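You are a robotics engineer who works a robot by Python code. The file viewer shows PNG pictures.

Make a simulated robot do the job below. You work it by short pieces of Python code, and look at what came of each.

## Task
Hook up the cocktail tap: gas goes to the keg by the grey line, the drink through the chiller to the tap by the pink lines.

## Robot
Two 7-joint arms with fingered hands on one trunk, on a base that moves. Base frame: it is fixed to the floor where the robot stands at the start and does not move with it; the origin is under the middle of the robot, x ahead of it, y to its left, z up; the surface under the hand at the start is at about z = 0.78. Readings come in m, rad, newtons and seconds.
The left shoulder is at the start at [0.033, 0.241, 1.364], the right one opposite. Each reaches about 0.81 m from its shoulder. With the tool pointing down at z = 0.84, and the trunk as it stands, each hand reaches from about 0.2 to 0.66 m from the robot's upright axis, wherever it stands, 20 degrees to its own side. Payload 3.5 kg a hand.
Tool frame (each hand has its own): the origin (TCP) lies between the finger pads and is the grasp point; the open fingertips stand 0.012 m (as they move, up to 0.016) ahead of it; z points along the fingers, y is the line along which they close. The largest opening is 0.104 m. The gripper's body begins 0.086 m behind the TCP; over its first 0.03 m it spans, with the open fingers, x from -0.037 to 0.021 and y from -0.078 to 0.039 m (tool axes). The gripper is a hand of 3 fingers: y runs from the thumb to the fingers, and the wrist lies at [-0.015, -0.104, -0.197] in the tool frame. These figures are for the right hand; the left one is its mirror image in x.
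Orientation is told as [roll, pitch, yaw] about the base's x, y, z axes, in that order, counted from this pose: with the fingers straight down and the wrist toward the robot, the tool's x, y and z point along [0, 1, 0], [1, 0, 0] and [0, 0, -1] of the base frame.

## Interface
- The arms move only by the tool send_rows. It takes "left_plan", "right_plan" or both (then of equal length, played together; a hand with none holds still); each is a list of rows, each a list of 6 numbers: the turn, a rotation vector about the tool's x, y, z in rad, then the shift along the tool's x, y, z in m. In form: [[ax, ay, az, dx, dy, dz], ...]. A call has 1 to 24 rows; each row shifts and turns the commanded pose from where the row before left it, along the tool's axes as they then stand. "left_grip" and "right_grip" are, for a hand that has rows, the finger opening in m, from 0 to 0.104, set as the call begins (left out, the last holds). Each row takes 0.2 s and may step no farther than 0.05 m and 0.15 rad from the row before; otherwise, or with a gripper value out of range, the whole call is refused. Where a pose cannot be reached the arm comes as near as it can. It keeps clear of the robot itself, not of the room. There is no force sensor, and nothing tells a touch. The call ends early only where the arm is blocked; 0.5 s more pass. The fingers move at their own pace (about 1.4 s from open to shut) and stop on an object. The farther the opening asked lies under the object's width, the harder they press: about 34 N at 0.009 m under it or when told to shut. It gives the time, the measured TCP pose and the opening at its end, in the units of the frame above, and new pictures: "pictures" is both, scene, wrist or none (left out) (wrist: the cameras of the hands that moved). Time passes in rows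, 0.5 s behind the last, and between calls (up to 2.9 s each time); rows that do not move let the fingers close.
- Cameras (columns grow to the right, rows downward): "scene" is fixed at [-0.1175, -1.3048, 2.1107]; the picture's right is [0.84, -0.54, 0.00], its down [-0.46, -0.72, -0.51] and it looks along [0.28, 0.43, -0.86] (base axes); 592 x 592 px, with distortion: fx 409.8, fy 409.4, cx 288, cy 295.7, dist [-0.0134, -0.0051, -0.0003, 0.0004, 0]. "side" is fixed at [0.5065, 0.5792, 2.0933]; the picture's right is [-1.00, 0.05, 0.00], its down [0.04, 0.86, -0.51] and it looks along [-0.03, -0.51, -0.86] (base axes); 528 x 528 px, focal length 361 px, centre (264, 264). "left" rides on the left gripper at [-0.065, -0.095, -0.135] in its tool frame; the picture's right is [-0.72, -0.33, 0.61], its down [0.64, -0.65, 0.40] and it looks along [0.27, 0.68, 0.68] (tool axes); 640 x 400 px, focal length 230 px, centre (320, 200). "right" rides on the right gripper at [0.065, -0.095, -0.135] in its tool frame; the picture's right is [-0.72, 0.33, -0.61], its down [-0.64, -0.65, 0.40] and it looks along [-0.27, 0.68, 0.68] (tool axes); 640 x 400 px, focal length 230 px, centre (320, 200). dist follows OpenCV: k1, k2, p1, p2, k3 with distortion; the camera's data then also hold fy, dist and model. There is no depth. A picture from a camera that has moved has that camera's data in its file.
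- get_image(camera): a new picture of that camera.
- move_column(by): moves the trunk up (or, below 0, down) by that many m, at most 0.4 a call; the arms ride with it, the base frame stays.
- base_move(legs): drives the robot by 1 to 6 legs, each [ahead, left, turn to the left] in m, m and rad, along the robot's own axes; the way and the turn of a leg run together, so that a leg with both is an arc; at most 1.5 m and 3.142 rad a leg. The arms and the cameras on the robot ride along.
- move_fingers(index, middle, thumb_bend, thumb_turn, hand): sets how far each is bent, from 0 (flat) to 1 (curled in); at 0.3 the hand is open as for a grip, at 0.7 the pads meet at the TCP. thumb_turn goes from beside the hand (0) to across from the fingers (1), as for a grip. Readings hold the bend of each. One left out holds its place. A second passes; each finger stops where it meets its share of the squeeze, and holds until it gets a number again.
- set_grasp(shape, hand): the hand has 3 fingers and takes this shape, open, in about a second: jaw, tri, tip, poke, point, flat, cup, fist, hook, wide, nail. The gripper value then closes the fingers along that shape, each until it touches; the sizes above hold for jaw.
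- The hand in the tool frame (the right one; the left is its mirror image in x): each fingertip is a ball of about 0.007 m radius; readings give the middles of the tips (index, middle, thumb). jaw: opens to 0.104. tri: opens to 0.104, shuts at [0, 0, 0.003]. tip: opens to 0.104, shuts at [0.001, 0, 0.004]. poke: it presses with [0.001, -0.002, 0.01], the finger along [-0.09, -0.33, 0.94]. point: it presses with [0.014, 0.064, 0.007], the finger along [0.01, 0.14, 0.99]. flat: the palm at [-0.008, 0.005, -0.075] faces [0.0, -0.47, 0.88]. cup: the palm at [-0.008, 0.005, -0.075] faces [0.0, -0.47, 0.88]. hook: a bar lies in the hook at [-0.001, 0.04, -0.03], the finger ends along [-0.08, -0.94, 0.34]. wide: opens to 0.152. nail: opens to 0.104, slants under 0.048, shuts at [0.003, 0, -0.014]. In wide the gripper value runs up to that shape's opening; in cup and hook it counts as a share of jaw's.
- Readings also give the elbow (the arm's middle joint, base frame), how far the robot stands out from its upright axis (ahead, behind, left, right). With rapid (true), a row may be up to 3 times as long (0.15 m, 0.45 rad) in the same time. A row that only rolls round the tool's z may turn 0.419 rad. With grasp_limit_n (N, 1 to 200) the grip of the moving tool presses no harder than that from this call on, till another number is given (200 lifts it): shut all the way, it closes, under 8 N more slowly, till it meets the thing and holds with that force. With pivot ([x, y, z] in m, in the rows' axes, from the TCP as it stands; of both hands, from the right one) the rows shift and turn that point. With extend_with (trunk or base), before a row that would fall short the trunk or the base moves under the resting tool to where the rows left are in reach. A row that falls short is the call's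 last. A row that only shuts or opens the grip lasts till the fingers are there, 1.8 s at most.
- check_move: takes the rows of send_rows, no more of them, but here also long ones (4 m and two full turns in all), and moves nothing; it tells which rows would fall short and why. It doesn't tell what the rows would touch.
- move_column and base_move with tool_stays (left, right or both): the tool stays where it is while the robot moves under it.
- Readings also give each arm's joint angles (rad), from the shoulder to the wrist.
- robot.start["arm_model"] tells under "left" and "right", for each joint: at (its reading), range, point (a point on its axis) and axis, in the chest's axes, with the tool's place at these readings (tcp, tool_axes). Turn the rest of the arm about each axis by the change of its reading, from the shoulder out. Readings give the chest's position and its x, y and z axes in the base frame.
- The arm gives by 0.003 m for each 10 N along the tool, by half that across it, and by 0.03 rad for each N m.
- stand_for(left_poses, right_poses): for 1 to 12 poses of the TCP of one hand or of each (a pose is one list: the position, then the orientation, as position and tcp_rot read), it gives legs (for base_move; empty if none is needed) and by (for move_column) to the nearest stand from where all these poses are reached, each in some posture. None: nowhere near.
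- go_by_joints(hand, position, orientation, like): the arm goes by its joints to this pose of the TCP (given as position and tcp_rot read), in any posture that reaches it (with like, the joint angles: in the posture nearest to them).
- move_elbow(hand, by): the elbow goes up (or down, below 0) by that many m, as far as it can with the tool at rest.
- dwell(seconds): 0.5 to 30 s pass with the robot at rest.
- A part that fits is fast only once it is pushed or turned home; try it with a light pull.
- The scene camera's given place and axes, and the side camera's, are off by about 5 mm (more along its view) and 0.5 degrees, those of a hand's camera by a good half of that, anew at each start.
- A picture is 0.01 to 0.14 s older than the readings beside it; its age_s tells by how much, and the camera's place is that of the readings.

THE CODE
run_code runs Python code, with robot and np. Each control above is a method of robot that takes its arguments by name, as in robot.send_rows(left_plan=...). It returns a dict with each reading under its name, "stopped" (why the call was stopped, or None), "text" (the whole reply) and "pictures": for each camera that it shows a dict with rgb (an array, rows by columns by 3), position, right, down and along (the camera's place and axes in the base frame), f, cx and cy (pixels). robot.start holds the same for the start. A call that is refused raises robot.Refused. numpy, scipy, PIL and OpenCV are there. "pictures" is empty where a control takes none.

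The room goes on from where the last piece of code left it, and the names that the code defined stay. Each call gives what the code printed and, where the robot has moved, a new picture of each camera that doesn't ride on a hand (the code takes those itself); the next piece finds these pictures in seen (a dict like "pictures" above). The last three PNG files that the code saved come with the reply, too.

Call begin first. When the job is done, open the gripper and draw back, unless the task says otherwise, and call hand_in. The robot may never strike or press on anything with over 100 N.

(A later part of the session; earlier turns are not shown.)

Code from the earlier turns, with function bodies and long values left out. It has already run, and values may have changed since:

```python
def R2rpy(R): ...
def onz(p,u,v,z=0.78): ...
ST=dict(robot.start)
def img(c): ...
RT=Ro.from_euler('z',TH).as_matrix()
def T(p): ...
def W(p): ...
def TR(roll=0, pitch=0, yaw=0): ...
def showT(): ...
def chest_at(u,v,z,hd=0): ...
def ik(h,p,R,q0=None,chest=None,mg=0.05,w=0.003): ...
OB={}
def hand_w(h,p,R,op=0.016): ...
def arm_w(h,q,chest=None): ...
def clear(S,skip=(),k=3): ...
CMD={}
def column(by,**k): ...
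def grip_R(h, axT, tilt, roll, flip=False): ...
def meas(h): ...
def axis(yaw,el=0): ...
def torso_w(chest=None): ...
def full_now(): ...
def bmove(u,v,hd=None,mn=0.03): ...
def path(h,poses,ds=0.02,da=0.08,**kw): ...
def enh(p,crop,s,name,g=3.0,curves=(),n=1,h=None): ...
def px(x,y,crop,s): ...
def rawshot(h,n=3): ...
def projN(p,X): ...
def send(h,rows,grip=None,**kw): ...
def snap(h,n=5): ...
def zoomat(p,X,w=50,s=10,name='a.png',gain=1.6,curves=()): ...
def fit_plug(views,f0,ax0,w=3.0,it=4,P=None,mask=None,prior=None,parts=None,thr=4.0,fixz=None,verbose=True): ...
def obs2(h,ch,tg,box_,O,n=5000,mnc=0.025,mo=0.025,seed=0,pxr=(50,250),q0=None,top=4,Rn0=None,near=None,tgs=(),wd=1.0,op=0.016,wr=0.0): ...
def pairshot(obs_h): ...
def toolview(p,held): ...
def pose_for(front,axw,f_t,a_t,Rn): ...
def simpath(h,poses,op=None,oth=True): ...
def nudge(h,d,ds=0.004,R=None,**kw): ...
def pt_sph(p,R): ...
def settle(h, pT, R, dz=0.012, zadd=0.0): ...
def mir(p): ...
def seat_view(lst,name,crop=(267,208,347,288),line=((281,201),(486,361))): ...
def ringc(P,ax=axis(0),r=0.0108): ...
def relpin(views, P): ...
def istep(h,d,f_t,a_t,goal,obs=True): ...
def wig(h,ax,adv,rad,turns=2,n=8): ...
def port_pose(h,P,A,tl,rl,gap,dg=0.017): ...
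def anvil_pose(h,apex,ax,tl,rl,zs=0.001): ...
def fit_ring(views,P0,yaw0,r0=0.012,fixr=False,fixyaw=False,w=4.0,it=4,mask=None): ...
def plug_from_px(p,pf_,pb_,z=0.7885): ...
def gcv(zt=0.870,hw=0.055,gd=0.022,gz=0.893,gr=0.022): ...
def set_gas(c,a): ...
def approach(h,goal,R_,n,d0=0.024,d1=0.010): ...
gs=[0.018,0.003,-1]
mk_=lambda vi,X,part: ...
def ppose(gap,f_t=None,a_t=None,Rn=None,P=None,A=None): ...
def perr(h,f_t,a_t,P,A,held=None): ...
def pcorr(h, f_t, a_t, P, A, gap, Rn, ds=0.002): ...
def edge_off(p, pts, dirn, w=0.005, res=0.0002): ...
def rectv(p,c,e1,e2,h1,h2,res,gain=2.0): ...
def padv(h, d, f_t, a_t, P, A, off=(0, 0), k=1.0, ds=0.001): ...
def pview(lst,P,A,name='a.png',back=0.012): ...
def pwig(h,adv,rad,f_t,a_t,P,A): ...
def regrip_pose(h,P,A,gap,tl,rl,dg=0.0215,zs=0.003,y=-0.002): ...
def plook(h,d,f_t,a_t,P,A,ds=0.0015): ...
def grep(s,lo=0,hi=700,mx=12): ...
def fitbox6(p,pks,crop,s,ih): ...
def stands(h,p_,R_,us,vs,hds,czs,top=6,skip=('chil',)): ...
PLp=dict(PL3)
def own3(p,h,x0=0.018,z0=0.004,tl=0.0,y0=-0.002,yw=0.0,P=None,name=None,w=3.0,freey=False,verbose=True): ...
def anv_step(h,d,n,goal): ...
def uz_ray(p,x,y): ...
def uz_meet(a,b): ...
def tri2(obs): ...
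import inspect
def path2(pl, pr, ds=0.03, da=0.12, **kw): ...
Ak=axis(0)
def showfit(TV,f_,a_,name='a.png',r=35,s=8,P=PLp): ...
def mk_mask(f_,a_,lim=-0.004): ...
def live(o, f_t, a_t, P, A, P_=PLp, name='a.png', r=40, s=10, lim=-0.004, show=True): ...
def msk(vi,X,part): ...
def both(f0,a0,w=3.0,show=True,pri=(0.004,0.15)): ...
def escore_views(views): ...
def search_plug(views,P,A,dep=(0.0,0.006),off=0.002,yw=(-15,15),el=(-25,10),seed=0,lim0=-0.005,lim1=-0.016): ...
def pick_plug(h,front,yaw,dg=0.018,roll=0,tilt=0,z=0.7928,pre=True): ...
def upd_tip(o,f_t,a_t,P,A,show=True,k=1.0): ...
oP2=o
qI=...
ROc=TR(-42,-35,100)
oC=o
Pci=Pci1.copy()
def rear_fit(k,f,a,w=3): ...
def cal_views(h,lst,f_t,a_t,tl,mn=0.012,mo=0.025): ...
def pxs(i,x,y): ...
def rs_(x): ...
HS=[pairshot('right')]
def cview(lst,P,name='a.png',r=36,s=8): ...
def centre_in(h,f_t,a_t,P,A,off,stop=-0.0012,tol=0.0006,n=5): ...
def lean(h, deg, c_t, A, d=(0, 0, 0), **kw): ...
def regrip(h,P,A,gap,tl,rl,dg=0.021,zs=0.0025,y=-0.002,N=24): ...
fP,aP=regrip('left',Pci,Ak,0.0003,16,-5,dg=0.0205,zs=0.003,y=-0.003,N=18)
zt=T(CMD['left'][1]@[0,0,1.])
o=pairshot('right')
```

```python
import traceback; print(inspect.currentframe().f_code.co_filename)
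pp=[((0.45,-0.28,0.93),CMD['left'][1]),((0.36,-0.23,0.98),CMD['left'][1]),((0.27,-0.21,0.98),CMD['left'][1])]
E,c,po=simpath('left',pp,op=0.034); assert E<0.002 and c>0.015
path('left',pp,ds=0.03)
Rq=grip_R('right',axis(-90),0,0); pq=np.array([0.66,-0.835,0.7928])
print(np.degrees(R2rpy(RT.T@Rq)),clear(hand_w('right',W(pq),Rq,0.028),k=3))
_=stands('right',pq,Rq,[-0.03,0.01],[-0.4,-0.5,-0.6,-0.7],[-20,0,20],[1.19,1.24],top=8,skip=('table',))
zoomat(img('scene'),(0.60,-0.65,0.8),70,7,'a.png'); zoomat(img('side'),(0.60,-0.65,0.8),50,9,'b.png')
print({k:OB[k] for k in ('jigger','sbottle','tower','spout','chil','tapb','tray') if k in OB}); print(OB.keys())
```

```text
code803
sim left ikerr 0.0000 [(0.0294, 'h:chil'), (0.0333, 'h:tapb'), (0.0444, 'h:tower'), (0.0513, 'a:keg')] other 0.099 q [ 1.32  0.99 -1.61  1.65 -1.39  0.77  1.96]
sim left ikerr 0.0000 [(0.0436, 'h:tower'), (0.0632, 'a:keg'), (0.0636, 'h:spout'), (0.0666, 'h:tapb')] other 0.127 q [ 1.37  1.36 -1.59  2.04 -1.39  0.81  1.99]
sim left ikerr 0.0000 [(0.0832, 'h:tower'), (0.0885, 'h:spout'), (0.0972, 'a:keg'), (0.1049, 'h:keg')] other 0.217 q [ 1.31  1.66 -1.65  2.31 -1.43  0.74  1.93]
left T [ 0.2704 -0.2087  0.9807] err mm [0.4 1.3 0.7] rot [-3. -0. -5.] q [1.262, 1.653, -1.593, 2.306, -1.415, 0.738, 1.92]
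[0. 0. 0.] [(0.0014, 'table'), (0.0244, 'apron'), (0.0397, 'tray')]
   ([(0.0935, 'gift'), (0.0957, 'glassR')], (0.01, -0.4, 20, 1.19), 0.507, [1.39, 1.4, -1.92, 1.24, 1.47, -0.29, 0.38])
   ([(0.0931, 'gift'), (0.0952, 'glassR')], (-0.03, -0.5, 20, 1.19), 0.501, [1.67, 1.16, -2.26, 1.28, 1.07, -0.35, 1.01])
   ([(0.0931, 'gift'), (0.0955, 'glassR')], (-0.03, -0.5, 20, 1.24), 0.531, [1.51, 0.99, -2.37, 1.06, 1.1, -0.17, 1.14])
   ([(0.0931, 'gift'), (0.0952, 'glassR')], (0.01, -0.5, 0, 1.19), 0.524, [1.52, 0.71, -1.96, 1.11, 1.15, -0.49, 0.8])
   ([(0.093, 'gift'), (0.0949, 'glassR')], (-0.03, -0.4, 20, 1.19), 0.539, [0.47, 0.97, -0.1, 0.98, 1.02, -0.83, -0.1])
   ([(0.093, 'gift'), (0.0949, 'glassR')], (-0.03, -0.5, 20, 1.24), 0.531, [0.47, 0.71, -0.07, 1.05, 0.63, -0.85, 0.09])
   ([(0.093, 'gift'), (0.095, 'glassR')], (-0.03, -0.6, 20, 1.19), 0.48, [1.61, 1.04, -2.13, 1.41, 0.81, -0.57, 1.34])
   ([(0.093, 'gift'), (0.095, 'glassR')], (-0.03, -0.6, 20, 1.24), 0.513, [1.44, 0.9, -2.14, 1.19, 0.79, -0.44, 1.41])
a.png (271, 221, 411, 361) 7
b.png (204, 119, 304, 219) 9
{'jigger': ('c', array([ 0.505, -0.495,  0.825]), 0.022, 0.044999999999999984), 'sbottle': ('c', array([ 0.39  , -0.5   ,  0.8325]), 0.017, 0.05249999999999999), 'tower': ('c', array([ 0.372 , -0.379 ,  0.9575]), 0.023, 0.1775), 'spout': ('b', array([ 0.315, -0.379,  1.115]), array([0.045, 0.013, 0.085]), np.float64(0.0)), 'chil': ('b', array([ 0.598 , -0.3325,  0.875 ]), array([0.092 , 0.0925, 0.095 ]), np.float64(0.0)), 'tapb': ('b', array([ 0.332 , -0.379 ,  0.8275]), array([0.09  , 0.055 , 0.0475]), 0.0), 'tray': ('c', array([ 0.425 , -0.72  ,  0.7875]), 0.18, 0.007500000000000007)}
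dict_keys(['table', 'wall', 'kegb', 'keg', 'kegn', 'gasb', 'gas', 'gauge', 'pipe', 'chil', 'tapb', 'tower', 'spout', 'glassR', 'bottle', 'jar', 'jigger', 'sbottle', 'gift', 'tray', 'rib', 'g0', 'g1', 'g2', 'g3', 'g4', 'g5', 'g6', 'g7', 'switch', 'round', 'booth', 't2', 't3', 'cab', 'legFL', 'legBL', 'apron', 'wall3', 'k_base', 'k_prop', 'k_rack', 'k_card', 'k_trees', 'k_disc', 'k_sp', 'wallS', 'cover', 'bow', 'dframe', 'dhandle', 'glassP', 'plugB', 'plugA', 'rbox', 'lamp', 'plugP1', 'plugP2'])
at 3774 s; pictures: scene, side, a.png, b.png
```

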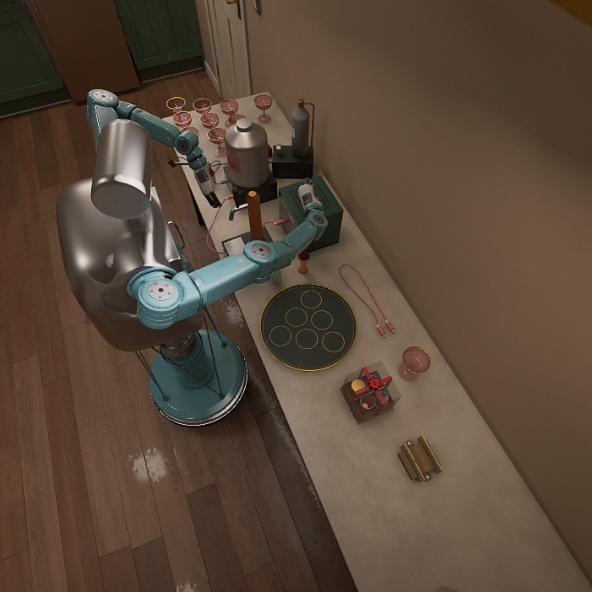

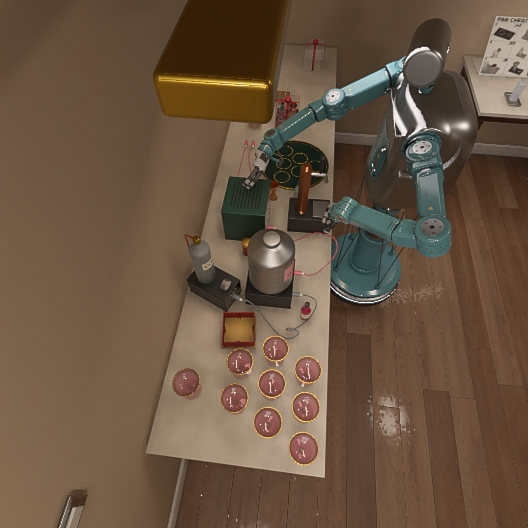

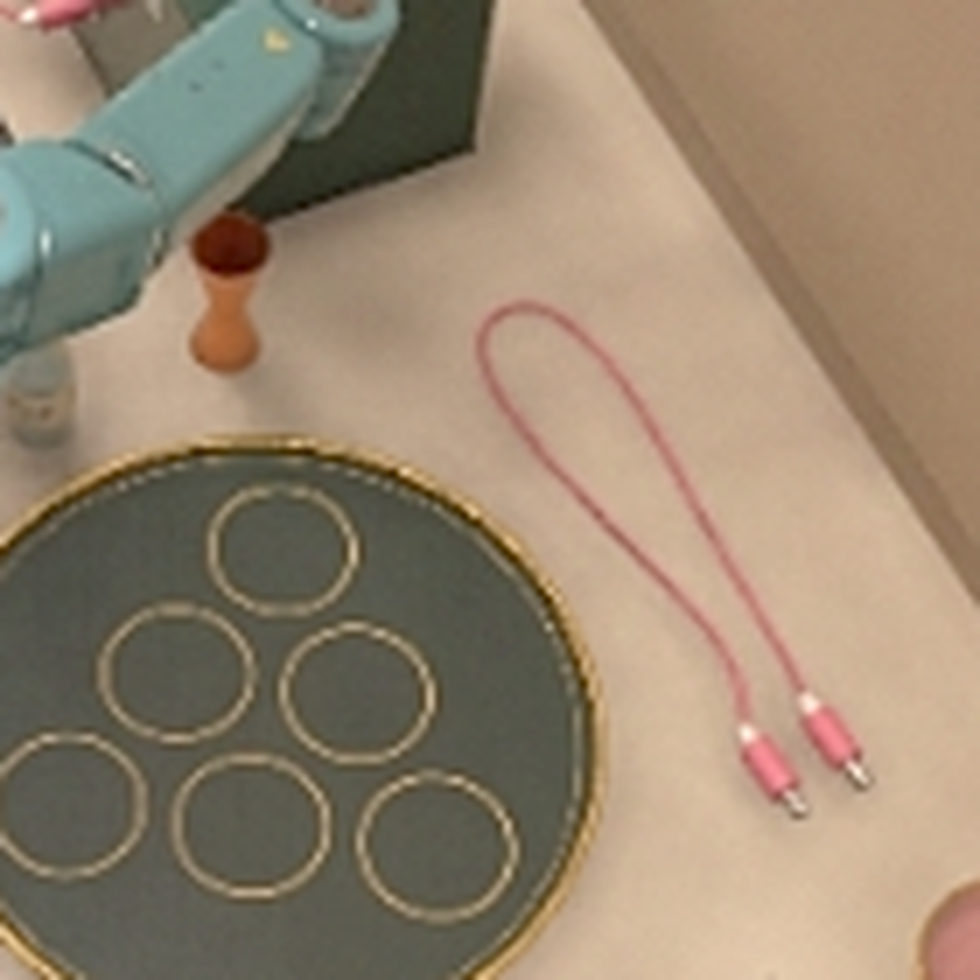

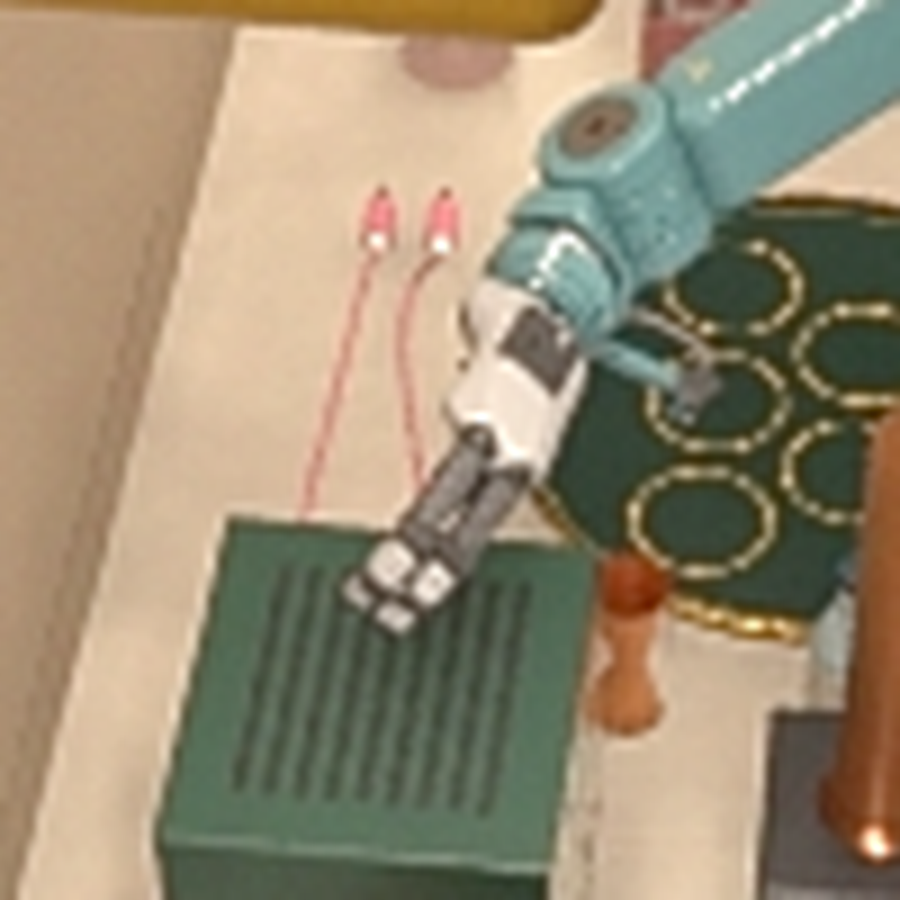

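```python
OB['chil']=('b',np.array([0.600,-0.3335,0.875]),np.array([0.0915,0.0925,0.095]),0.0)
Pco=np.array([0.5089,-0.382,0.830])
tl=11; a_=np.array([-np.cos(np.radians(tl)),0,np.sin(np.radians(tl))]); f_=np.array([0,-0.001,0.002])+0.019*a_
for rl in (-5,3,10,18):
    p_,R_=pose_for(Pco-0.005*Ak,Ak,f_,a_,grip_R('right',Ak,tl,rl)); p2_,_=pose_for(Pco-0.026*Ak,Ak,f_,a_,grip_R('right',Ak,tl,rl)); p3_,R3_=regrip_pose('right',Pco,Ak,0.005,16,rl)
    print(rl,clear(hand_w('right',W(p_),R_,0.014),k=3),clear(hand_w('right',W(p2_),R_,0.014),k=2),clear(hand_w('right',W(p3_),R3_,0.03),k=3))
RnO=grip_R('right',Ak,tl,8); pI,RI=pose_for(Pco-0.005*Ak,Ak,f_,a_,RnO); pI1,_=pose_for(Pco-0.02*Ak,Ak,f_,a_,RnO)
pAn,RAn,nA=anvil_pose('right',(0.56,-0.426,0.97),axis(0),10,42,zs=0.001); print('anvil',clear(hand_w('right',W(pAn),RAn,0.014),k=3))
OBS={}
for stand in [(0.0,-0.4,1.22,10),(-0.01,-0.33,1.24,-5),(0.0,-0.42,1.25,-15)]:
    ch=chest_at(*stand); print('STAND',stand,clear(np.vstack([torso_w(ch),[[*W([stand[0],stand[1],0.1]),0.243]]]))[0])
    for nm,(p_,R_) in dict(ins=(pI,RI),anv=(pAn,RAn),pick=(pq,Rq)).items():
        q,e=ik('right',W(p_),R_,[1.4,0.7,-1.9,1.3,-0.6,0.6,1.2] if nm!='pick' else [1.5,1.0,-2.1,1.1,1.1,-0.4,0.9],ch,mg=0.12); print('  ',nm,q.round(2),round(e,4),clear(arm_w('right',q,ch),skip=('chil','table'),k=2))
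        if nm=='ins': qI=q
    O=np.vstack([hand_w('right',W(pI1),RI,0.014),arm_w('right',qI,ch)])
    OBS[stand]=obs2('left',ch,Pco-0.006*Ak,[(0.44,0.50),(-0.34,-0.14),(0.88,1.12)],O,n=9000,mnc=0.014,mo=0.025,top=4,op=0.02,pxr=(0,260),q0=[1.2,0.1,-1.5,1.1,0.0,0.2,0.6])
```

```text
-5 [(0.0049, 'chil'), (0.0315, 'tapb'), (0.0385, 'table')] [(0.0114, 'tapb'), (0.0237, 'tower')] [(0.0079, 'chil'), (0.0236, 'tapb'), (0.0307, 'tower')]
3 [(0.0049, 'chil'), (0.0328, 'tapb'), (0.0395, 'jigger')] [(0.0125, 'tapb'), (0.0259, 'chil')] [(0.0079, 'chil'), (0.0252, 'tapb'), (0.0334, 'sbottle')]
10 [(0.0049, 'chil'), (0.0273, 'sbottle'), (0.0335, 'jigger')] [(0.0135, 'tapb'), (0.0259, 'chil')] [(0.0079, 'chil'), (0.0199, 'sbottle'), (0.0254, 'tapb')]
18 [(0.0049, 'chil'), (0.0096, 'sbottle'), (0.0257, 'jigger')] [(0.0106, 'sbottle'), (0.0124, 'tapb')] [(0.0026, 'sbottle'), (0.0079, 'chil'), (0.0235, 'tapb')]
anvil [(0.0055, 'chil'), (0.0944, 'jigger'), (0.1329, 'sbottle')]
STAND (0.0, -0.4, 1.22, 10) (0.078, 'tapb')
   ins [ 1.73  0.5  -2.36  1.7  -0.26 -0.03  1.51] 0.0001 [(0.0607, 'jigger'), (0.0667, 'sbottle')]
   anv [ 1.29  0.91 -1.52  1.5  -0.16  0.63  1.22] 0.0 [(0.1473, 'jigger'), (0.1838, 'sbottle')]
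   pick [ 1.25  0.98 -1.72  0.86  1.69 -0.37  0.06] 0.0004 [(0.0933, 'gift'), (0.0954, 'glassR')]
0.263 cam [ 0.449 -0.305  1.075] tcp [ 0.5977 -0.3767  1.0095] [ 45.  11. -85.] [532.  90.] [ 1.84  0.13 -1.91  1.46  1.09 -0.6  -0.3 ] (0.0218, 'chil')
0.265 cam [ 0.494 -0.256  1.063] tcp [ 0.6209 -0.3642  1.0022] [ 39.  -2. -95.] [555.  95.] [ 1.98  0.07 -2.31  1.22  0.03  0.26  1.08] (0.0188, 'chil')
0.265 cam [ 0.448 -0.317  1.081] tcp [ 0.4433 -0.2053  0.9438] [18. 24. 25.] [563.  68.] [ 1.53  0.37 -1.55  1.63  1.16 -1.78  1.35] (0.0236, 'chil')
0.267 cam [ 0.495 -0.288  1.079] tcp [ 0.6069 -0.4134  1.0228] [  48.   10. -107.] [559.  57.] [ 2.07 -0.04 -2.33  1.28 -0.02  0.21  0.93] (0.0355, 'chil')
[6705, 381, 380, 7, 0]
STAND (-0.01, -0.33, 1.24, -5) (0.0984, 'tapb')
   ins [ 1.51  0.34 -2.13  1.33 -0.55  0.34  1.57] 0.0001 [(0.0608, 'jigger'), (0.0667, 'sbottle')]
   anv [ 1.33  0.47 -1.55  0.91 -0.2   1.03  1.2 ] 0.0001 [(0.1473, 'jigger'), (0.1837, 'sbottle')]
   pick [ 1.21  0.44 -1.38  0.2   1.87 -0.48 -0.61] 0.052 [(0.1193, 'tray'), (0.1204, 'gift')]
0.263 cam [ 0.449 -0.305  1.075] tcp [ 0.5977 -0.3767  1.0095] [ 45.  11. -85.] [532.  90.] [ 1.84  0.26 -2.    1.57  0.87 -0.68  0.05] (0.0218, 'chil')
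0.265 cam [ 0.494 -0.256  1.063] tcp [ 0.6209 -0.3642  1.0022] [ 39.  -2. -95.] [555.  95.] [ 2.    0.24 -2.4   1.42  0.28  0.02  0.92] (0.0188, 'chil')
0.265 cam [ 0.448 -0.317  1.081] tcp [ 0.4433 -0.2053  0.9438] [18. 24. 25.] [563.  68.] [ 1.52  0.53 -1.62  1.76  1.21 -1.77  1.6 ] (0.0182, 'kegn')
0.268 cam [ 0.479 -0.276  1.075] tcp [ 0.6267 -0.3475  1.0075] [ 42.   7. -84.] [543.  56.] [ 1.83  0.33 -2.02  1.48  1.   -0.54 -0.05] (0.0211, 'chil')
[8067, 384, 383, 9, 0]
STAND (0.0, -0.42, 1.25, -15) (0.0689, 'spout')
   ins [ 1.39 -0.15 -2.09  0.91 -0.59  0.46  1.65] 0.0001 [(0.0608, 'jigger'), (0.0667, 'sbottle')]
   anv [ 1.31 -0.09 -1.56  0.42 -0.25  1.12  1.19] 0.0006 [(0.1474, 'jigger'), (0.1835, 'sbottle')]
   pick [ 1.23  0.14 -1.55  0.2   1.71 -0.41 -0.32] 0.0538 [(0.1121, 'gift'), (0.1203, 'tray')]
0.263 cam [ 0.449 -0.305  1.075] tcp [ 0.5977 -0.3767  1.0095] [ 45.  11. -85.] [532.  90.] [ 1.86  0.82 -2.06  1.97  0.67 -0.73  0.1 ] (0.0218, 'chil')
0.265 cam [ 0.448 -0.317  1.081] tcp [ 0.4433 -0.2053  0.9438] [18. 24. 25.] [563.  68.] [ 1.44  1.08 -1.6   2.08  1.15 -1.7   1.56] (0.0236, 'chil')
0.268 cam [ 0.479 -0.276  1.075] tcp [ 0.6267 -0.3475  1.0075] [ 42.   7. -84.] [543.  56.] [ 2.12  0.75 -2.45  1.86  0.63 -0.41  0.37] (0.0211, 'chil')
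0.269 cam [ 0.498 -0.235  1.055] tcp [ 0.6053 -0.3669  1.0042] [  43.   -2. -106.] [523.  99.] [ 2.04  0.88 -2.42  1.78 -0.04  0.1   0.73] (0.0205, 'chil')
[8800, 385, 384, 12, 0]
at 3774 s; pictures: none, as the robot has not moved
```

```python
nudge('left',[0,0.0,0.06],ds=0.02)
Rv=TR(0,-10,5)
pp=[((0.57,-0.42,1.08),ROc),((0.53,-0.62,1.06),TR(-15,-25,55)),((0.52,-0.80,0.98),Rv)]
E,c,po=simpath('right',pp,op=0.028); assert E<0.002 and c>0.02
path('right',pp,ds=0.03,da=0.12,grip=0.024)
bmove(0.0,-0.40,10); column(-0.06,tool_stays='right'); showT(); print(clear(full_now(),k=4))
pv=np.array([0.63,-0.83,0.87]); E,c,po=simpath('right',[(pv,Rq)],op=0.024); assert E<0.002 and c>0.02
path('right',[(pv,Rq)],ds=0.03)
o=snap('right'); enh(o,(120,120,520,400),3,'a.png',g=1.3)
```

```text
left T [ 0.2692 -0.2091  1.0417] err mm [-0.8  0.9  1.7] rot [-1. -0. -3.] q [1.388, 1.712, -1.473, 2.367, -1.292, 0.918, 1.977]
sim right ikerr 0.0001 [(0.0448, 'h:chil'), (0.1141, 'a:chil'), (0.1165, 'h:tower'), (0.1317, 'h:sbottle')] other 0.273 q [ 1.45  0.29 -1.69  1.21  0.22  0.24  0.6 ]
sim right ikerr 0.0000 [(0.0938, 'h:chil'), (0.126, 'h:tower'), (0.1532, 'h:spout'), (0.1727, 'a:tower')] other 0.299 q [ 1.65  0.81 -1.86  1.84  0.56 -0.34  0.79]
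sim right ikerr 0.0000 [(0.1698, 'h:tray'), (0.1741, 'h:gift'), (0.1848, 'h:table'), (0.2069, 'a:gift')] other 0.351 q [ 1.5   1.03 -1.78  1.83  0.61 -0.77  1.19]
right T [ 0.5196 -0.8004  0.9771] err mm [-0.4 -0.4 -2.9] rot [2. 1. 0.] q [1.464, 1.028, -1.751, 1.819, 0.604, -0.77, 1.182]
bchk [(0.1011, 'spout'), (0.1257, 'tower'), (0.1418, 'tapb')]
bchk [(0.0968, 'tapb'), (0.0969, 'spout'), (0.1101, 'keg')]
base [-0.0016 -0.406 ] 9.9
chest [ 0.0419 -0.3969  1.2209] None
left T [ 0.2495 -0.0465  0.9812] rpy [ 16.    5.1 -80.1] open 0.0316 q [0.721, 1.826, -0.874, 2.412, -1.192, 0.74, 1.894] elb [-0.0485  0.1315  1.2762]
right T [ 0.5996 -0.5851  0.9793] rpy [  0.1 -10.1  15.1] open 0.0231 q [1.618, 1.105, -1.7, 1.951, 0.754, -0.888, 1.086] elb [ 0.3032 -0.8579  1.2043]
base (array([-0.0015, -0.4057]), 0.17200000000000001) chest [ 0.0419 -0.3969  1.2209] t 3784.3
[(0.0813, 'tapb'), (0.0872, 'table'), (0.0892, 'spout'), (0.1119, 'keg')]
sim right ikerr 0.0000 [(0.0718, 'h:tray'), (0.0786, 'h:table'), (0.1016, 'h:apron'), (0.1247, 'a:gift')] other 0.351 q [ 1.48  1.22 -1.81  1.3   1.32 -0.52  0.46]
right T [ 0.6288 -0.8331  0.8692] err mm [-1.2 -3.1 -0.8] rot [ 4.  1. -2.] q [1.454, 1.222, -1.784, 1.279, 1.34, -0.518, 0.433]
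254 right [ 0.5338 -0.7665  1.0101]
at 3787 s; pictures: scene, side, a.png
```

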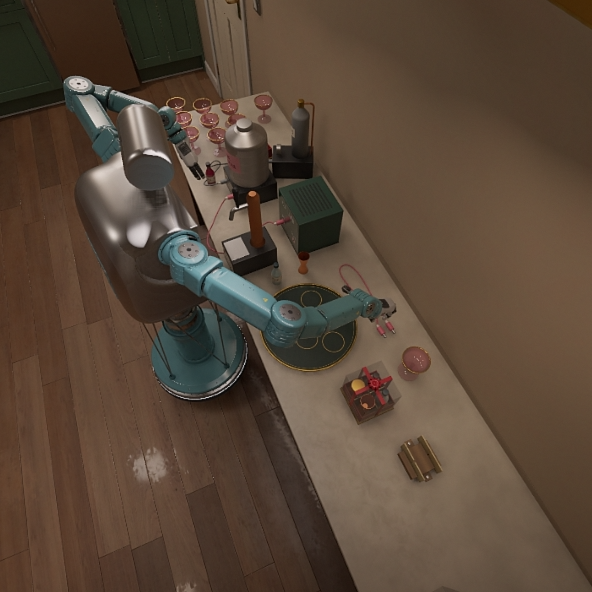

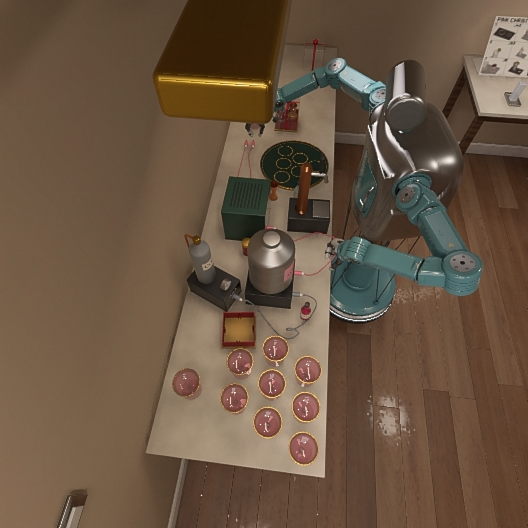

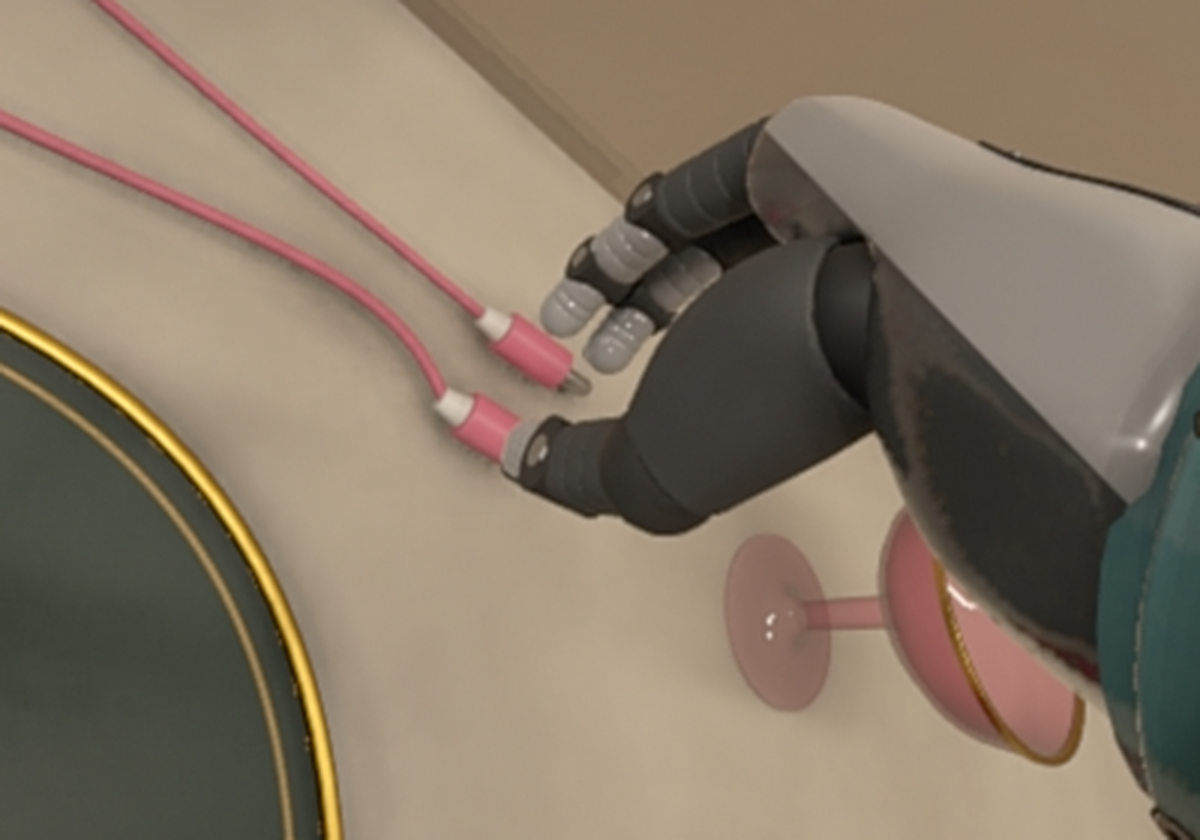

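```python
crp=(120,120,520,400)
fq2,aq2=plug_from_px(o,px(562,372,crp,3),px(480,316,crp,3)); fq2,aq2=fit_plug([o],fq2,aq2,P=PLp,fixz=0.7885,w=3)
b1=T(onz(o,*px(441,399,crp,3),0.7885)); print(b1)
path('right',[((0.655,-0.85,0.85),Rq)],ds=0.02); o2=snap('right')
aq1=aq2.copy(); fq1=b1+0.0402*aq1
fq1,aq1=fit_plug([o2],fq1,aq1,P=PLp,fixz=0.7885,w=5); fq1,aq1=fit_plug([o2],fq1,aq1,P=PLp,fixz=0.7885,w=2.5)
showfit([o,o2],fq1,aq1,r=50,s=7); print('gap',fq2-fq1)
pO3,RO3,qO3=OBS[(0.0,-0.4,1.22,10)][0]; print(pO3,np.degrees(R2rpy(RT.T@RO3)))
RL_=CMD['left'][1]
ppL=[((0.28,-0.19,1.02),RL_),((0.42,-0.25,1.04),TR(30,8,-83)),((0.56,-0.30,1.05),RO3),(pO3+[0,0.0,0.004],RO3)]
print(simpath('left',ppL,op=0.03))
```

```text
plug front [ 0.6875 -0.8662  0.7885] yaw -88.9 el 0.0 n 55 mad 0.37
[ 0.6468 -0.8275  0.7885]
right T [ 0.6549 -0.8541  0.8486] err mm [-0.1 -4.1 -1.4] rot [ 2. -1. -3.] q [1.368, 1.1, -1.731, 1.002, 1.614, -0.475, 0.124]
255 right [ 0.5579 -0.7896  0.9877]
plug front [ 0.6498 -0.8695  0.7885] yaw -86.7 el 0.1 n 54 mad 0.35
plug front [ 0.6498 -0.8695  0.7885] yaw -86.7 el 0.1 n 54 mad 0.35
gap [ 0.0377  0.0033 -0.    ]
[ 0.5977 -0.3767  1.0095] [ 45.4145  10.9869 -85.1335]
sim left ikerr 0.0187 [(0.1138, 'h:keg'), (0.1187, 'a:keg'), (0.1193, 'h:spout'), (0.1318, 'a:kegn')] other 0.351 q [ 1.02  1.09 -0.81  2.51 -1.65  1.29  2.75]
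sim left ikerr 0.0060 [(0.0521, 'h:tower'), (0.0643, 'h:spout'), (0.0925, 'a:keg'), (0.0943, 'h:chil')] other 0.351 q [ 1.21  0.67 -0.99  2.23 -2.01  1.37  2.69]
sim left ikerr 0.0000 [(0.046, 'a:keg'), (0.0476, 'h:tower'), (0.0545, 'a:kegn'), (0.0593, 'h:chil')] other 0.351 q [ 1.31  0.39 -1.1   1.77 -2.23  1.17  2.38]
sim left ikerr 0.0000 [(0.0249, 'h:chil'), (0.039, 'a:keg'), (0.0508, 'a:tower'), (0.0536, 'h:tower')] other 0.330 q [ 1.31  0.13 -1.18  1.46 -2.34  1.06  2.38]
(np.float64(0.018732756458158712), 0.0249, 0.32992857248751145)
at 3789 s; pictures: scene, side, a.png
```

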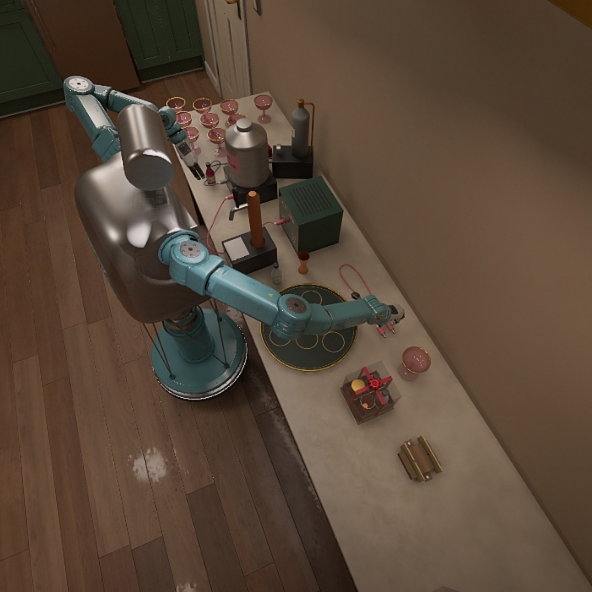

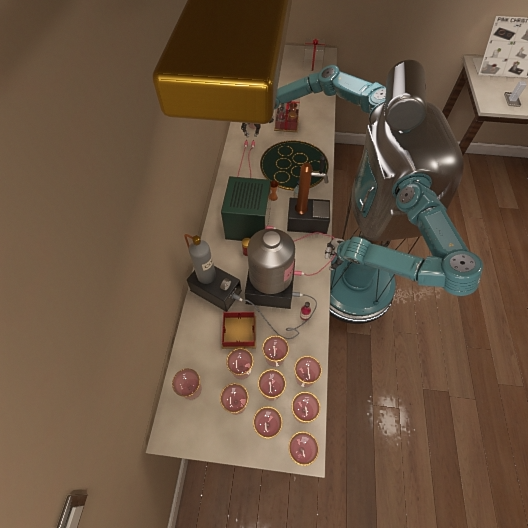

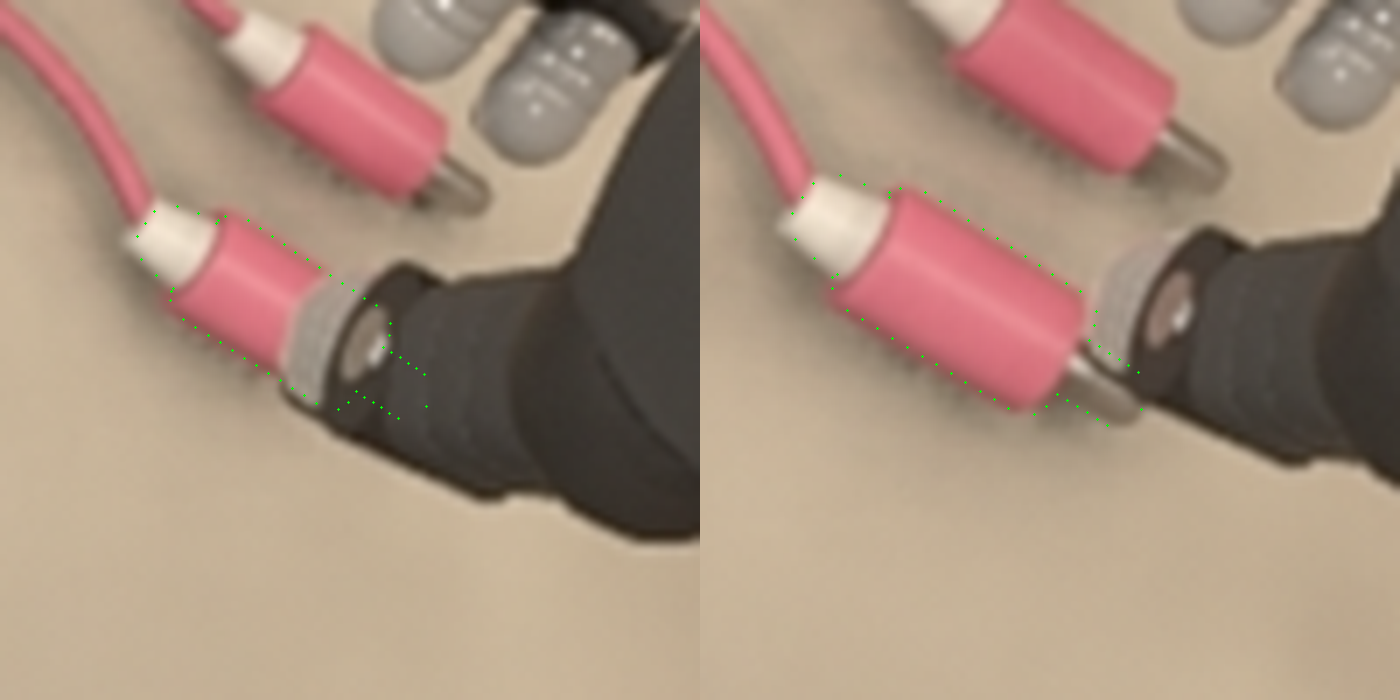

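```python
ppL=[((0.29,-0.12,0.94),TR(8,3,-80)),((0.35,-0.23,0.95),TR(8,3,-83)),((0.44,-0.265,1.02),TR(18,6,-84)),((0.56,-0.29,1.05),RO3)]
E,c,po=simpath('left',ppL,op=0.03); assert E<0.003 and c>0.022
path('left',ppL,ds=0.03,da=0.1,grip=0.02)
fq1=fq1-0.001*aq1; yq=-87.5
pk,Rp=pick_plug('right',fq1,yq,dg=0.0185)
k=rawshot('right',3); gs[:]=[0.018,0.004,0]; own3(k,'right',*gs,P=PLp,name='a.png',freey=True); print(ST['right_fingertips'])
f4,a4=rear_fit(k,fq1,axis(yq)); t,Rm=meas('right'); print('front in tool',Rm.T@(W(f4)-t),Rm.T@W(a4))
```

```text
sim left ikerr 0.0000 [(0.0666, 'a:keg'), (0.073, 'h:keg'), (0.0887, 'h:kegb'), (0.0982, 'a:kegn')] other 0.351 q [ 0.77  1.34 -0.88  2.32 -1.55  1.01  2.35]
sim left ikerr 0.0000 [(0.0558, 'a:keg'), (0.0624, 'h:keg'), (0.0739, 'h:tower'), (0.0797, 'a:kegn')] other 0.351 q [ 0.99  0.83 -1.    2.2  -1.79  1.25  2.65]
sim left ikerr 0.0000 [(0.0496, 'h:tower'), (0.0637, 'a:keg'), (0.0651, 'h:chil'), (0.0666, 'h:spout')] other 0.351 q [ 1.24  0.57 -1.02  1.98 -1.85  1.37  2.63]
sim left ikerr 0.0000 [(0.0486, 'a:keg'), (0.0489, 'h:chil'), (0.0533, 'a:kegn'), (0.0553, 'h:tower')] other 0.351 q [ 1.32  0.42 -1.11  1.78 -2.2   1.15  2.37]
left T [ 0.5604 -0.2907  1.0499] err mm [ 0.4 -0.7 -0.1] rot [1. 4. 4.] q [1.278, 0.389, -1.049, 1.765, -2.227, 1.196, 2.34]
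sim right ikerr 0.0000 [(0.0254, 'h:table'), (0.0484, 'h:apron'), (0.0519, 'h:tray'), (0.0808, 'a:gift')] other 0.351 q [ 1.27  1.06 -1.69  0.94  1.72 -0.42 -0.03]
at pick [(0.0014, 'table'), (0.0244, 'apron'), (0.0405, 'tray'), (0.0764, 'glassR')]
right T [ 0.6515 -0.8499  0.8022] err mm [ 1.   0.  -2.6] rot [3. 0. 1.] q [1.255, 1.023, -1.714, 0.874, 1.815, -0.389, -0.108]
 e [ 0.7  0.1 -2.9] [ 2. -1.  1.]
right T [ 0.6514 -0.8513  0.7981] err mm [ 1.6 -1.2  2.4] rot [  1. -14.  -2.] q [1.237, 1.016, -1.705, 0.864, 1.819, -0.368, -0.113]
 at [ 0.5 -0.9  5.2] z 0.7979521982804303
right T [ 0.6497 -0.8505  0.7981] err mm [-0.1 -0.5  3.4] rot [ -0. -15.  -3.] q [1.239, 1.021, -1.71, 0.871, 1.812, -0.363, -0.105]
right dg 0.0088 z -0.0231 tilt -8.8 y -0.0192 n 24 mad 0.42
[[0.0094, 0.0186, 0.0046], [-0.0085, 0.0173, 0.0038], [-0.0008, -0.0201, 0.0035]]
plug front [ 0.6488 -0.8688  0.7885] yaw -85.9 el 0.0 n 25 mad 0.28
front in tool [-0.0183 -0.0019  0.0096] [-0.9995  0.0311  0.0029]
at 3797 s; pictures: scene, side, a.png
```

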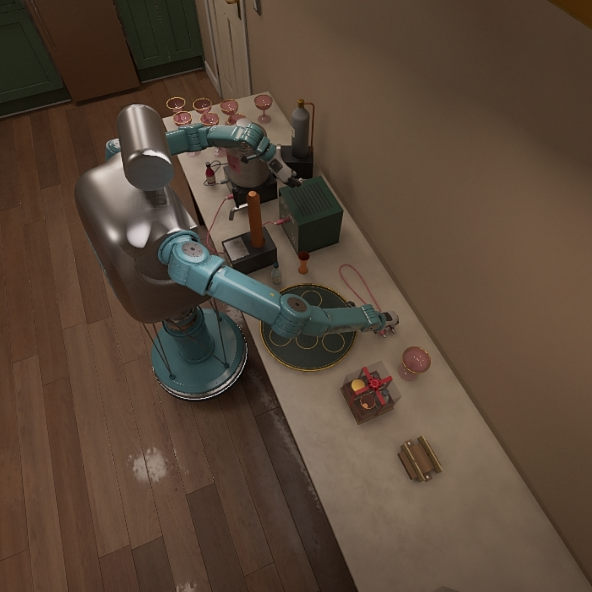

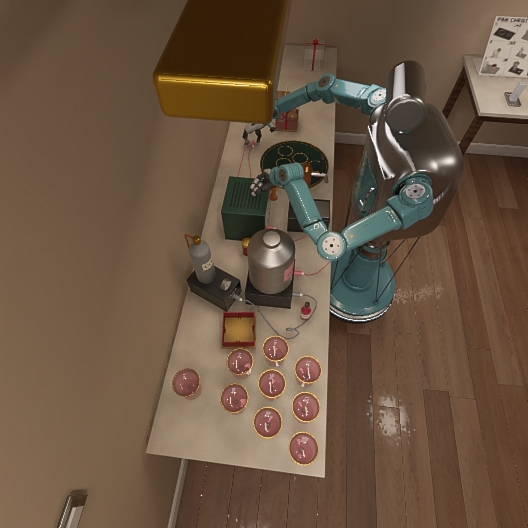

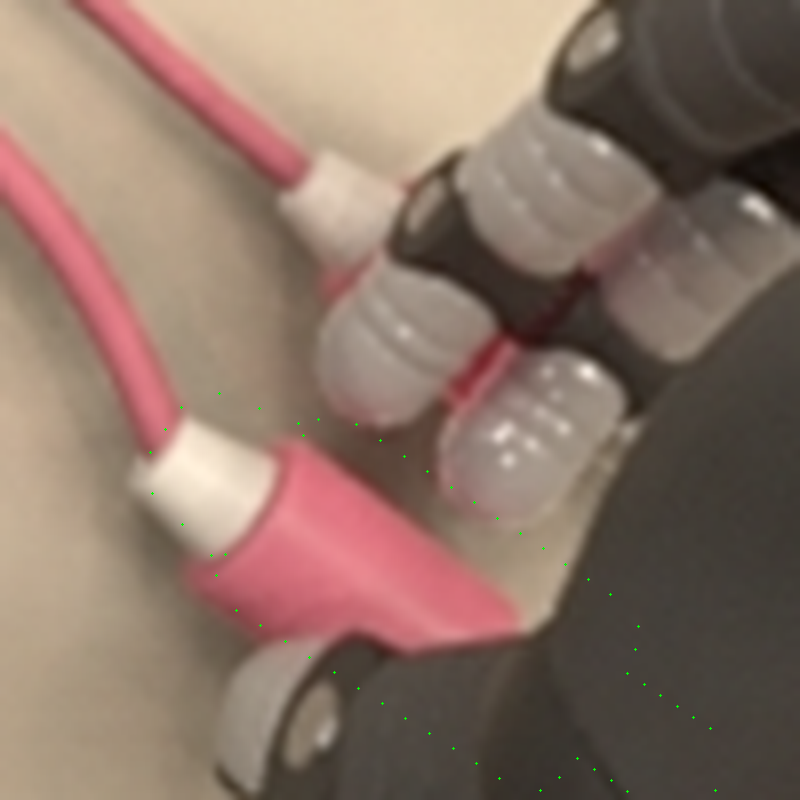

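```python
nudge('right',[0,0,0.003],ds=0.003)
send('right',[[0]*6]*2,grip=0.038); nudge('right',[0,0,-0.002],ds=0.002); send('right',[[0]*6]*2,grip=0.052); send('right',[[0]*6]*2,grip=0.026)
nudge('right',[0,0,0.018],ds=0.006)
k=snap('right'); f4,a4=rear_fit(k,f4,a4); yq=np.degrees(np.arctan2(a4[1],a4[0]))
pk,Rp=pick_plug('right',f4,yq,dg=0.0185)
k=rawshot('right',3); gs[:]=[0.018,0.004,0]; own3(k,'right',*gs,P=PLp,name='a.png'); print(ST['right_fingertips'])
f4,a4=rear_fit(k,f4,a4); t,Rm=meas('right'); print('front in tool',Rm.T@(W(f4)-t),Rm.T@W(a4))
```

```text
right T [ 0.6479 -0.8497  0.7985] err mm [-1.9  0.4  0.8] rot [-1. -8. -2.] q [1.246, 1.026, -1.719, 0.883, 1.798, -0.368, -0.086]
right T [ 0.6496 -0.851   0.797 ] err mm [-0.1 -0.9  1.3] rot [ 1. -5. -2.] q [1.237, 1.016, -1.707, 0.864, 1.813, -0.374, -0.11]
right T [ 0.6488 -0.8514  0.812 ] err mm [-1.  -1.3 -1.7] rot [0. 0. 1.] q [1.286, 1.054, -1.731, 0.929, 1.751, -0.4, -0.037]
256 right [ 0.5501 -0.7885  0.9525]
plug front [ 0.6508 -0.8693  0.7885] yaw -88.4 el 0.0 n 26 mad 0.49
sim right ikerr 0.0000 [(0.023, 'h:table'), (0.046, 'h:apron'), (0.0507, 'h:tray'), (0.0794, 'a:gift')] other 0.351 q [ 1.3   1.05 -1.74  0.93  1.74 -0.41 -0.01]
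at pick [(0.0014, 'table'), (0.0244, 'apron'), (0.0417, 'tray'), (0.0755, 'glassR')]
right T [ 0.6519 -0.8514  0.8042] err mm [ 0.2 -0.6 -0.6] rot [-2.  1. -1.] q [1.264, 1.03, -1.721, 0.892, 1.759, -0.391, -0.04]
 e [-0.9 -0.8 -1.2] [-2.  1. -0.]
right T [ 0.651  -0.85    0.7932] err mm [-1.7  0.  -0.8] rot [-2.  2. -1.] q [1.223, 0.997, -1.688, 0.838, 1.801, -0.384, -0.098]
 at [-0.9  0.6 -0.2] z 0.7925605652180157
right T [ 0.6535 -0.8523  0.792 ] err mm [ 0.9 -2.3 -1. ] rot [-4.  2. -3.] q [1.218, 0.991, -1.679, 0.824, 1.812, -0.387, -0.112]
right dg 0.0196 z 0.0058 tilt -2.4 y -0.0020 n 24 mad 0.22
[[0.0089, 0.0201, 0.0039], [-0.0082, 0.0197, 0.0042], [-0.0002, -0.0217, 0.0027]]
plug front [ 0.6487 -0.8696  0.7885] yaw -87.7 el 0.0 n 25 mad 0.19
front in tool [-0.0181 -0.0044  0.0031] [-0.9999  0.0132  0.0002]
at 3807 s; pictures: scene, side, a.png
```

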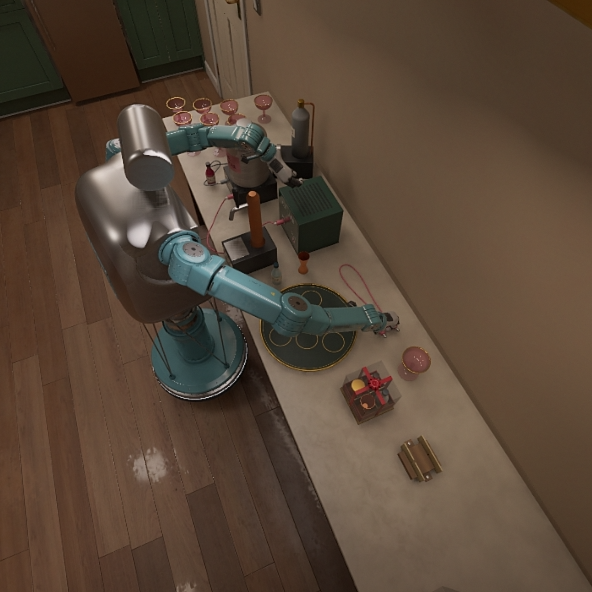

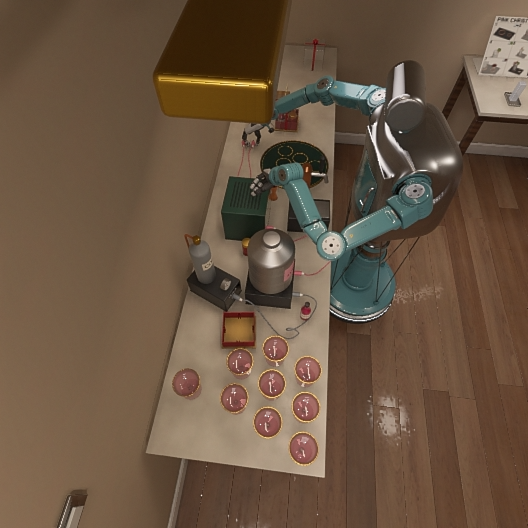

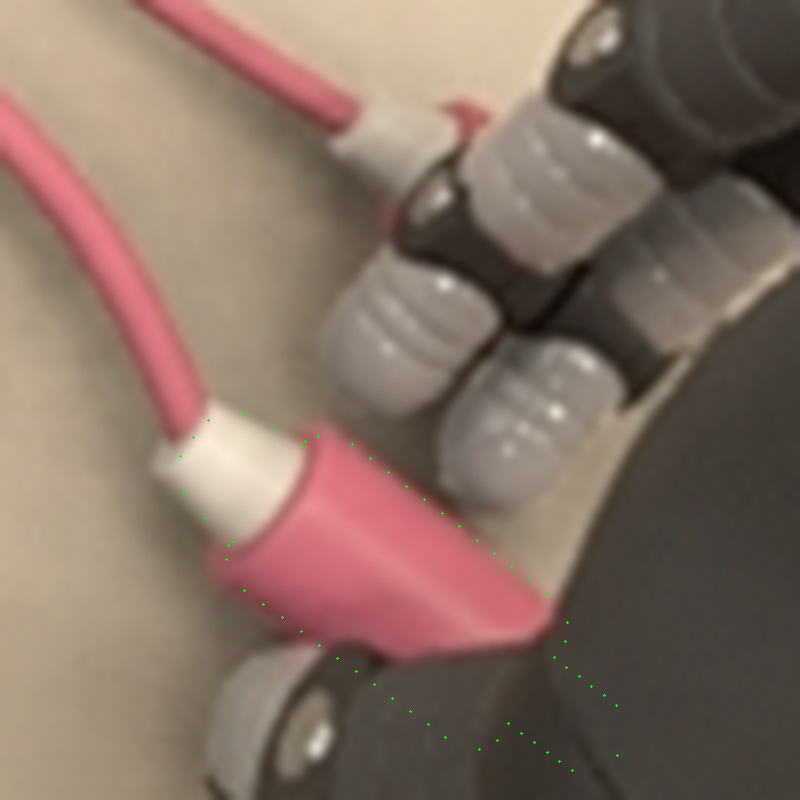

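```python
nudge('right',[-0.002,0.0005,0],ds=0.002)
send('right',[[0]*6]*12,grip=0.0,grasp_limit_n=3); k=rawshot('right',3); gs[:]=[0.0175,0.0035,0]; own3(k,'right',*gs,P=PLp,w=2.0); print(ST['right_opening'],ST['right_fingertips'])
nudge('right',[-0.003,0,0.02],ds=0.007); k=rawshot('right',3); own3(k,'right',*gs,P=PLp,w=2.0,name='a.png'); print(ST['right_opening'],ST['right_fingertips'])
pAn,RAn,nA=anvil_pose('right',(0.565,-0.426,0.97),axis(0),10,42,zs=0.001)
ppR=[((0.635,-0.81,0.88),CMD['right'][1]),((0.61,-0.68,0.96),grip_R('right',axis(-55),3,10)),((0.585,-0.55,1.0),grip_R('right',axis(-20),7,28)),(pAn+0.05*nA,RAn),(pAn,RAn)]
print(simpath('right',ppR,op=0.014))
```

```text
right T [ 0.6512 -0.8499  0.7925] err mm [ 0.5 -0.3 -0.5] rot [-4.  2. -3.] q [1.223, 0.998, -1.689, 0.841, 1.796, -0.38, -0.091]
right dg 0.0198 z 0.0041 tilt -3.5 y -0.0020 n 24 mad 0.22
0.0113 [[0.0085, 0.0117, 0.0035], [-0.008, 0.013, 0.0039], [-0.0008, -0.0165, 0.0037]]
right T [ 0.6461 -0.8503  0.8123] err mm [-1.6 -0.8 -0.7] rot [-5.  1.  0.] q [1.29, 1.066, -1.737, 0.96, 1.688, -0.394, 0.042]
right dg 0.0195 z 0.0037 tilt -4.2 y -0.0020 n 23 mad 0.16
0.0114 [[0.0091, 0.0127, 0.0037], [-0.008, 0.013, 0.0039], [-0.0003, -0.0161, 0.003]]
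sim right ikerr 0.0001 [(0.0547, 'h:table'), (0.0604, 'h:tray'), (0.0777, 'h:apron'), (0.1105, 'a:gift')] other 0.351 q [ 1.46  1.21 -1.75  1.33  1.29 -0.57  0.47]
sim right ikerr 0.0000 [(0.0914, 'h:tray'), (0.104, 'h:table'), (0.127, 'h:apron'), (0.1652, 'h:wall')] other 0.309 q [ 1.56  1.29 -1.68  1.69  1.46 -0.53 -0.  ]
sim right ikerr 0.0001 [(0.1045, 'h:chil'), (0.1357, 'h:jigger'), (0.1599, 'h:tray'), (0.1749, 'h:table')] other 0.176 q [ 1.25  1.17 -1.3   1.68  2.27 -0.53 -1.13]
sim right ikerr 0.0000 [(0.0497, 'h:chil'), (0.1281, 'h:jigger'), (0.1612, 'h:tower'), (0.1792, 'a:chil')] other 0.099 q [ 1.07  0.93 -1.06  1.51  2.56 -0.77 -1.56]
sim right ikerr 0.0000 [(0.0055, 'h:chil'), (0.096, 'h:jigger'), (0.1323, 'a:chil'), (0.1351, 'h:sbottle')] other 0.075 q [ 1.02  0.83 -1.09  1.45  2.54 -0.72 -1.62]
(np.float64(0.0001025747229193828), 0.0055, 0.07483522200830829)
at 3812 s; pictures: scene, side, a.png
```

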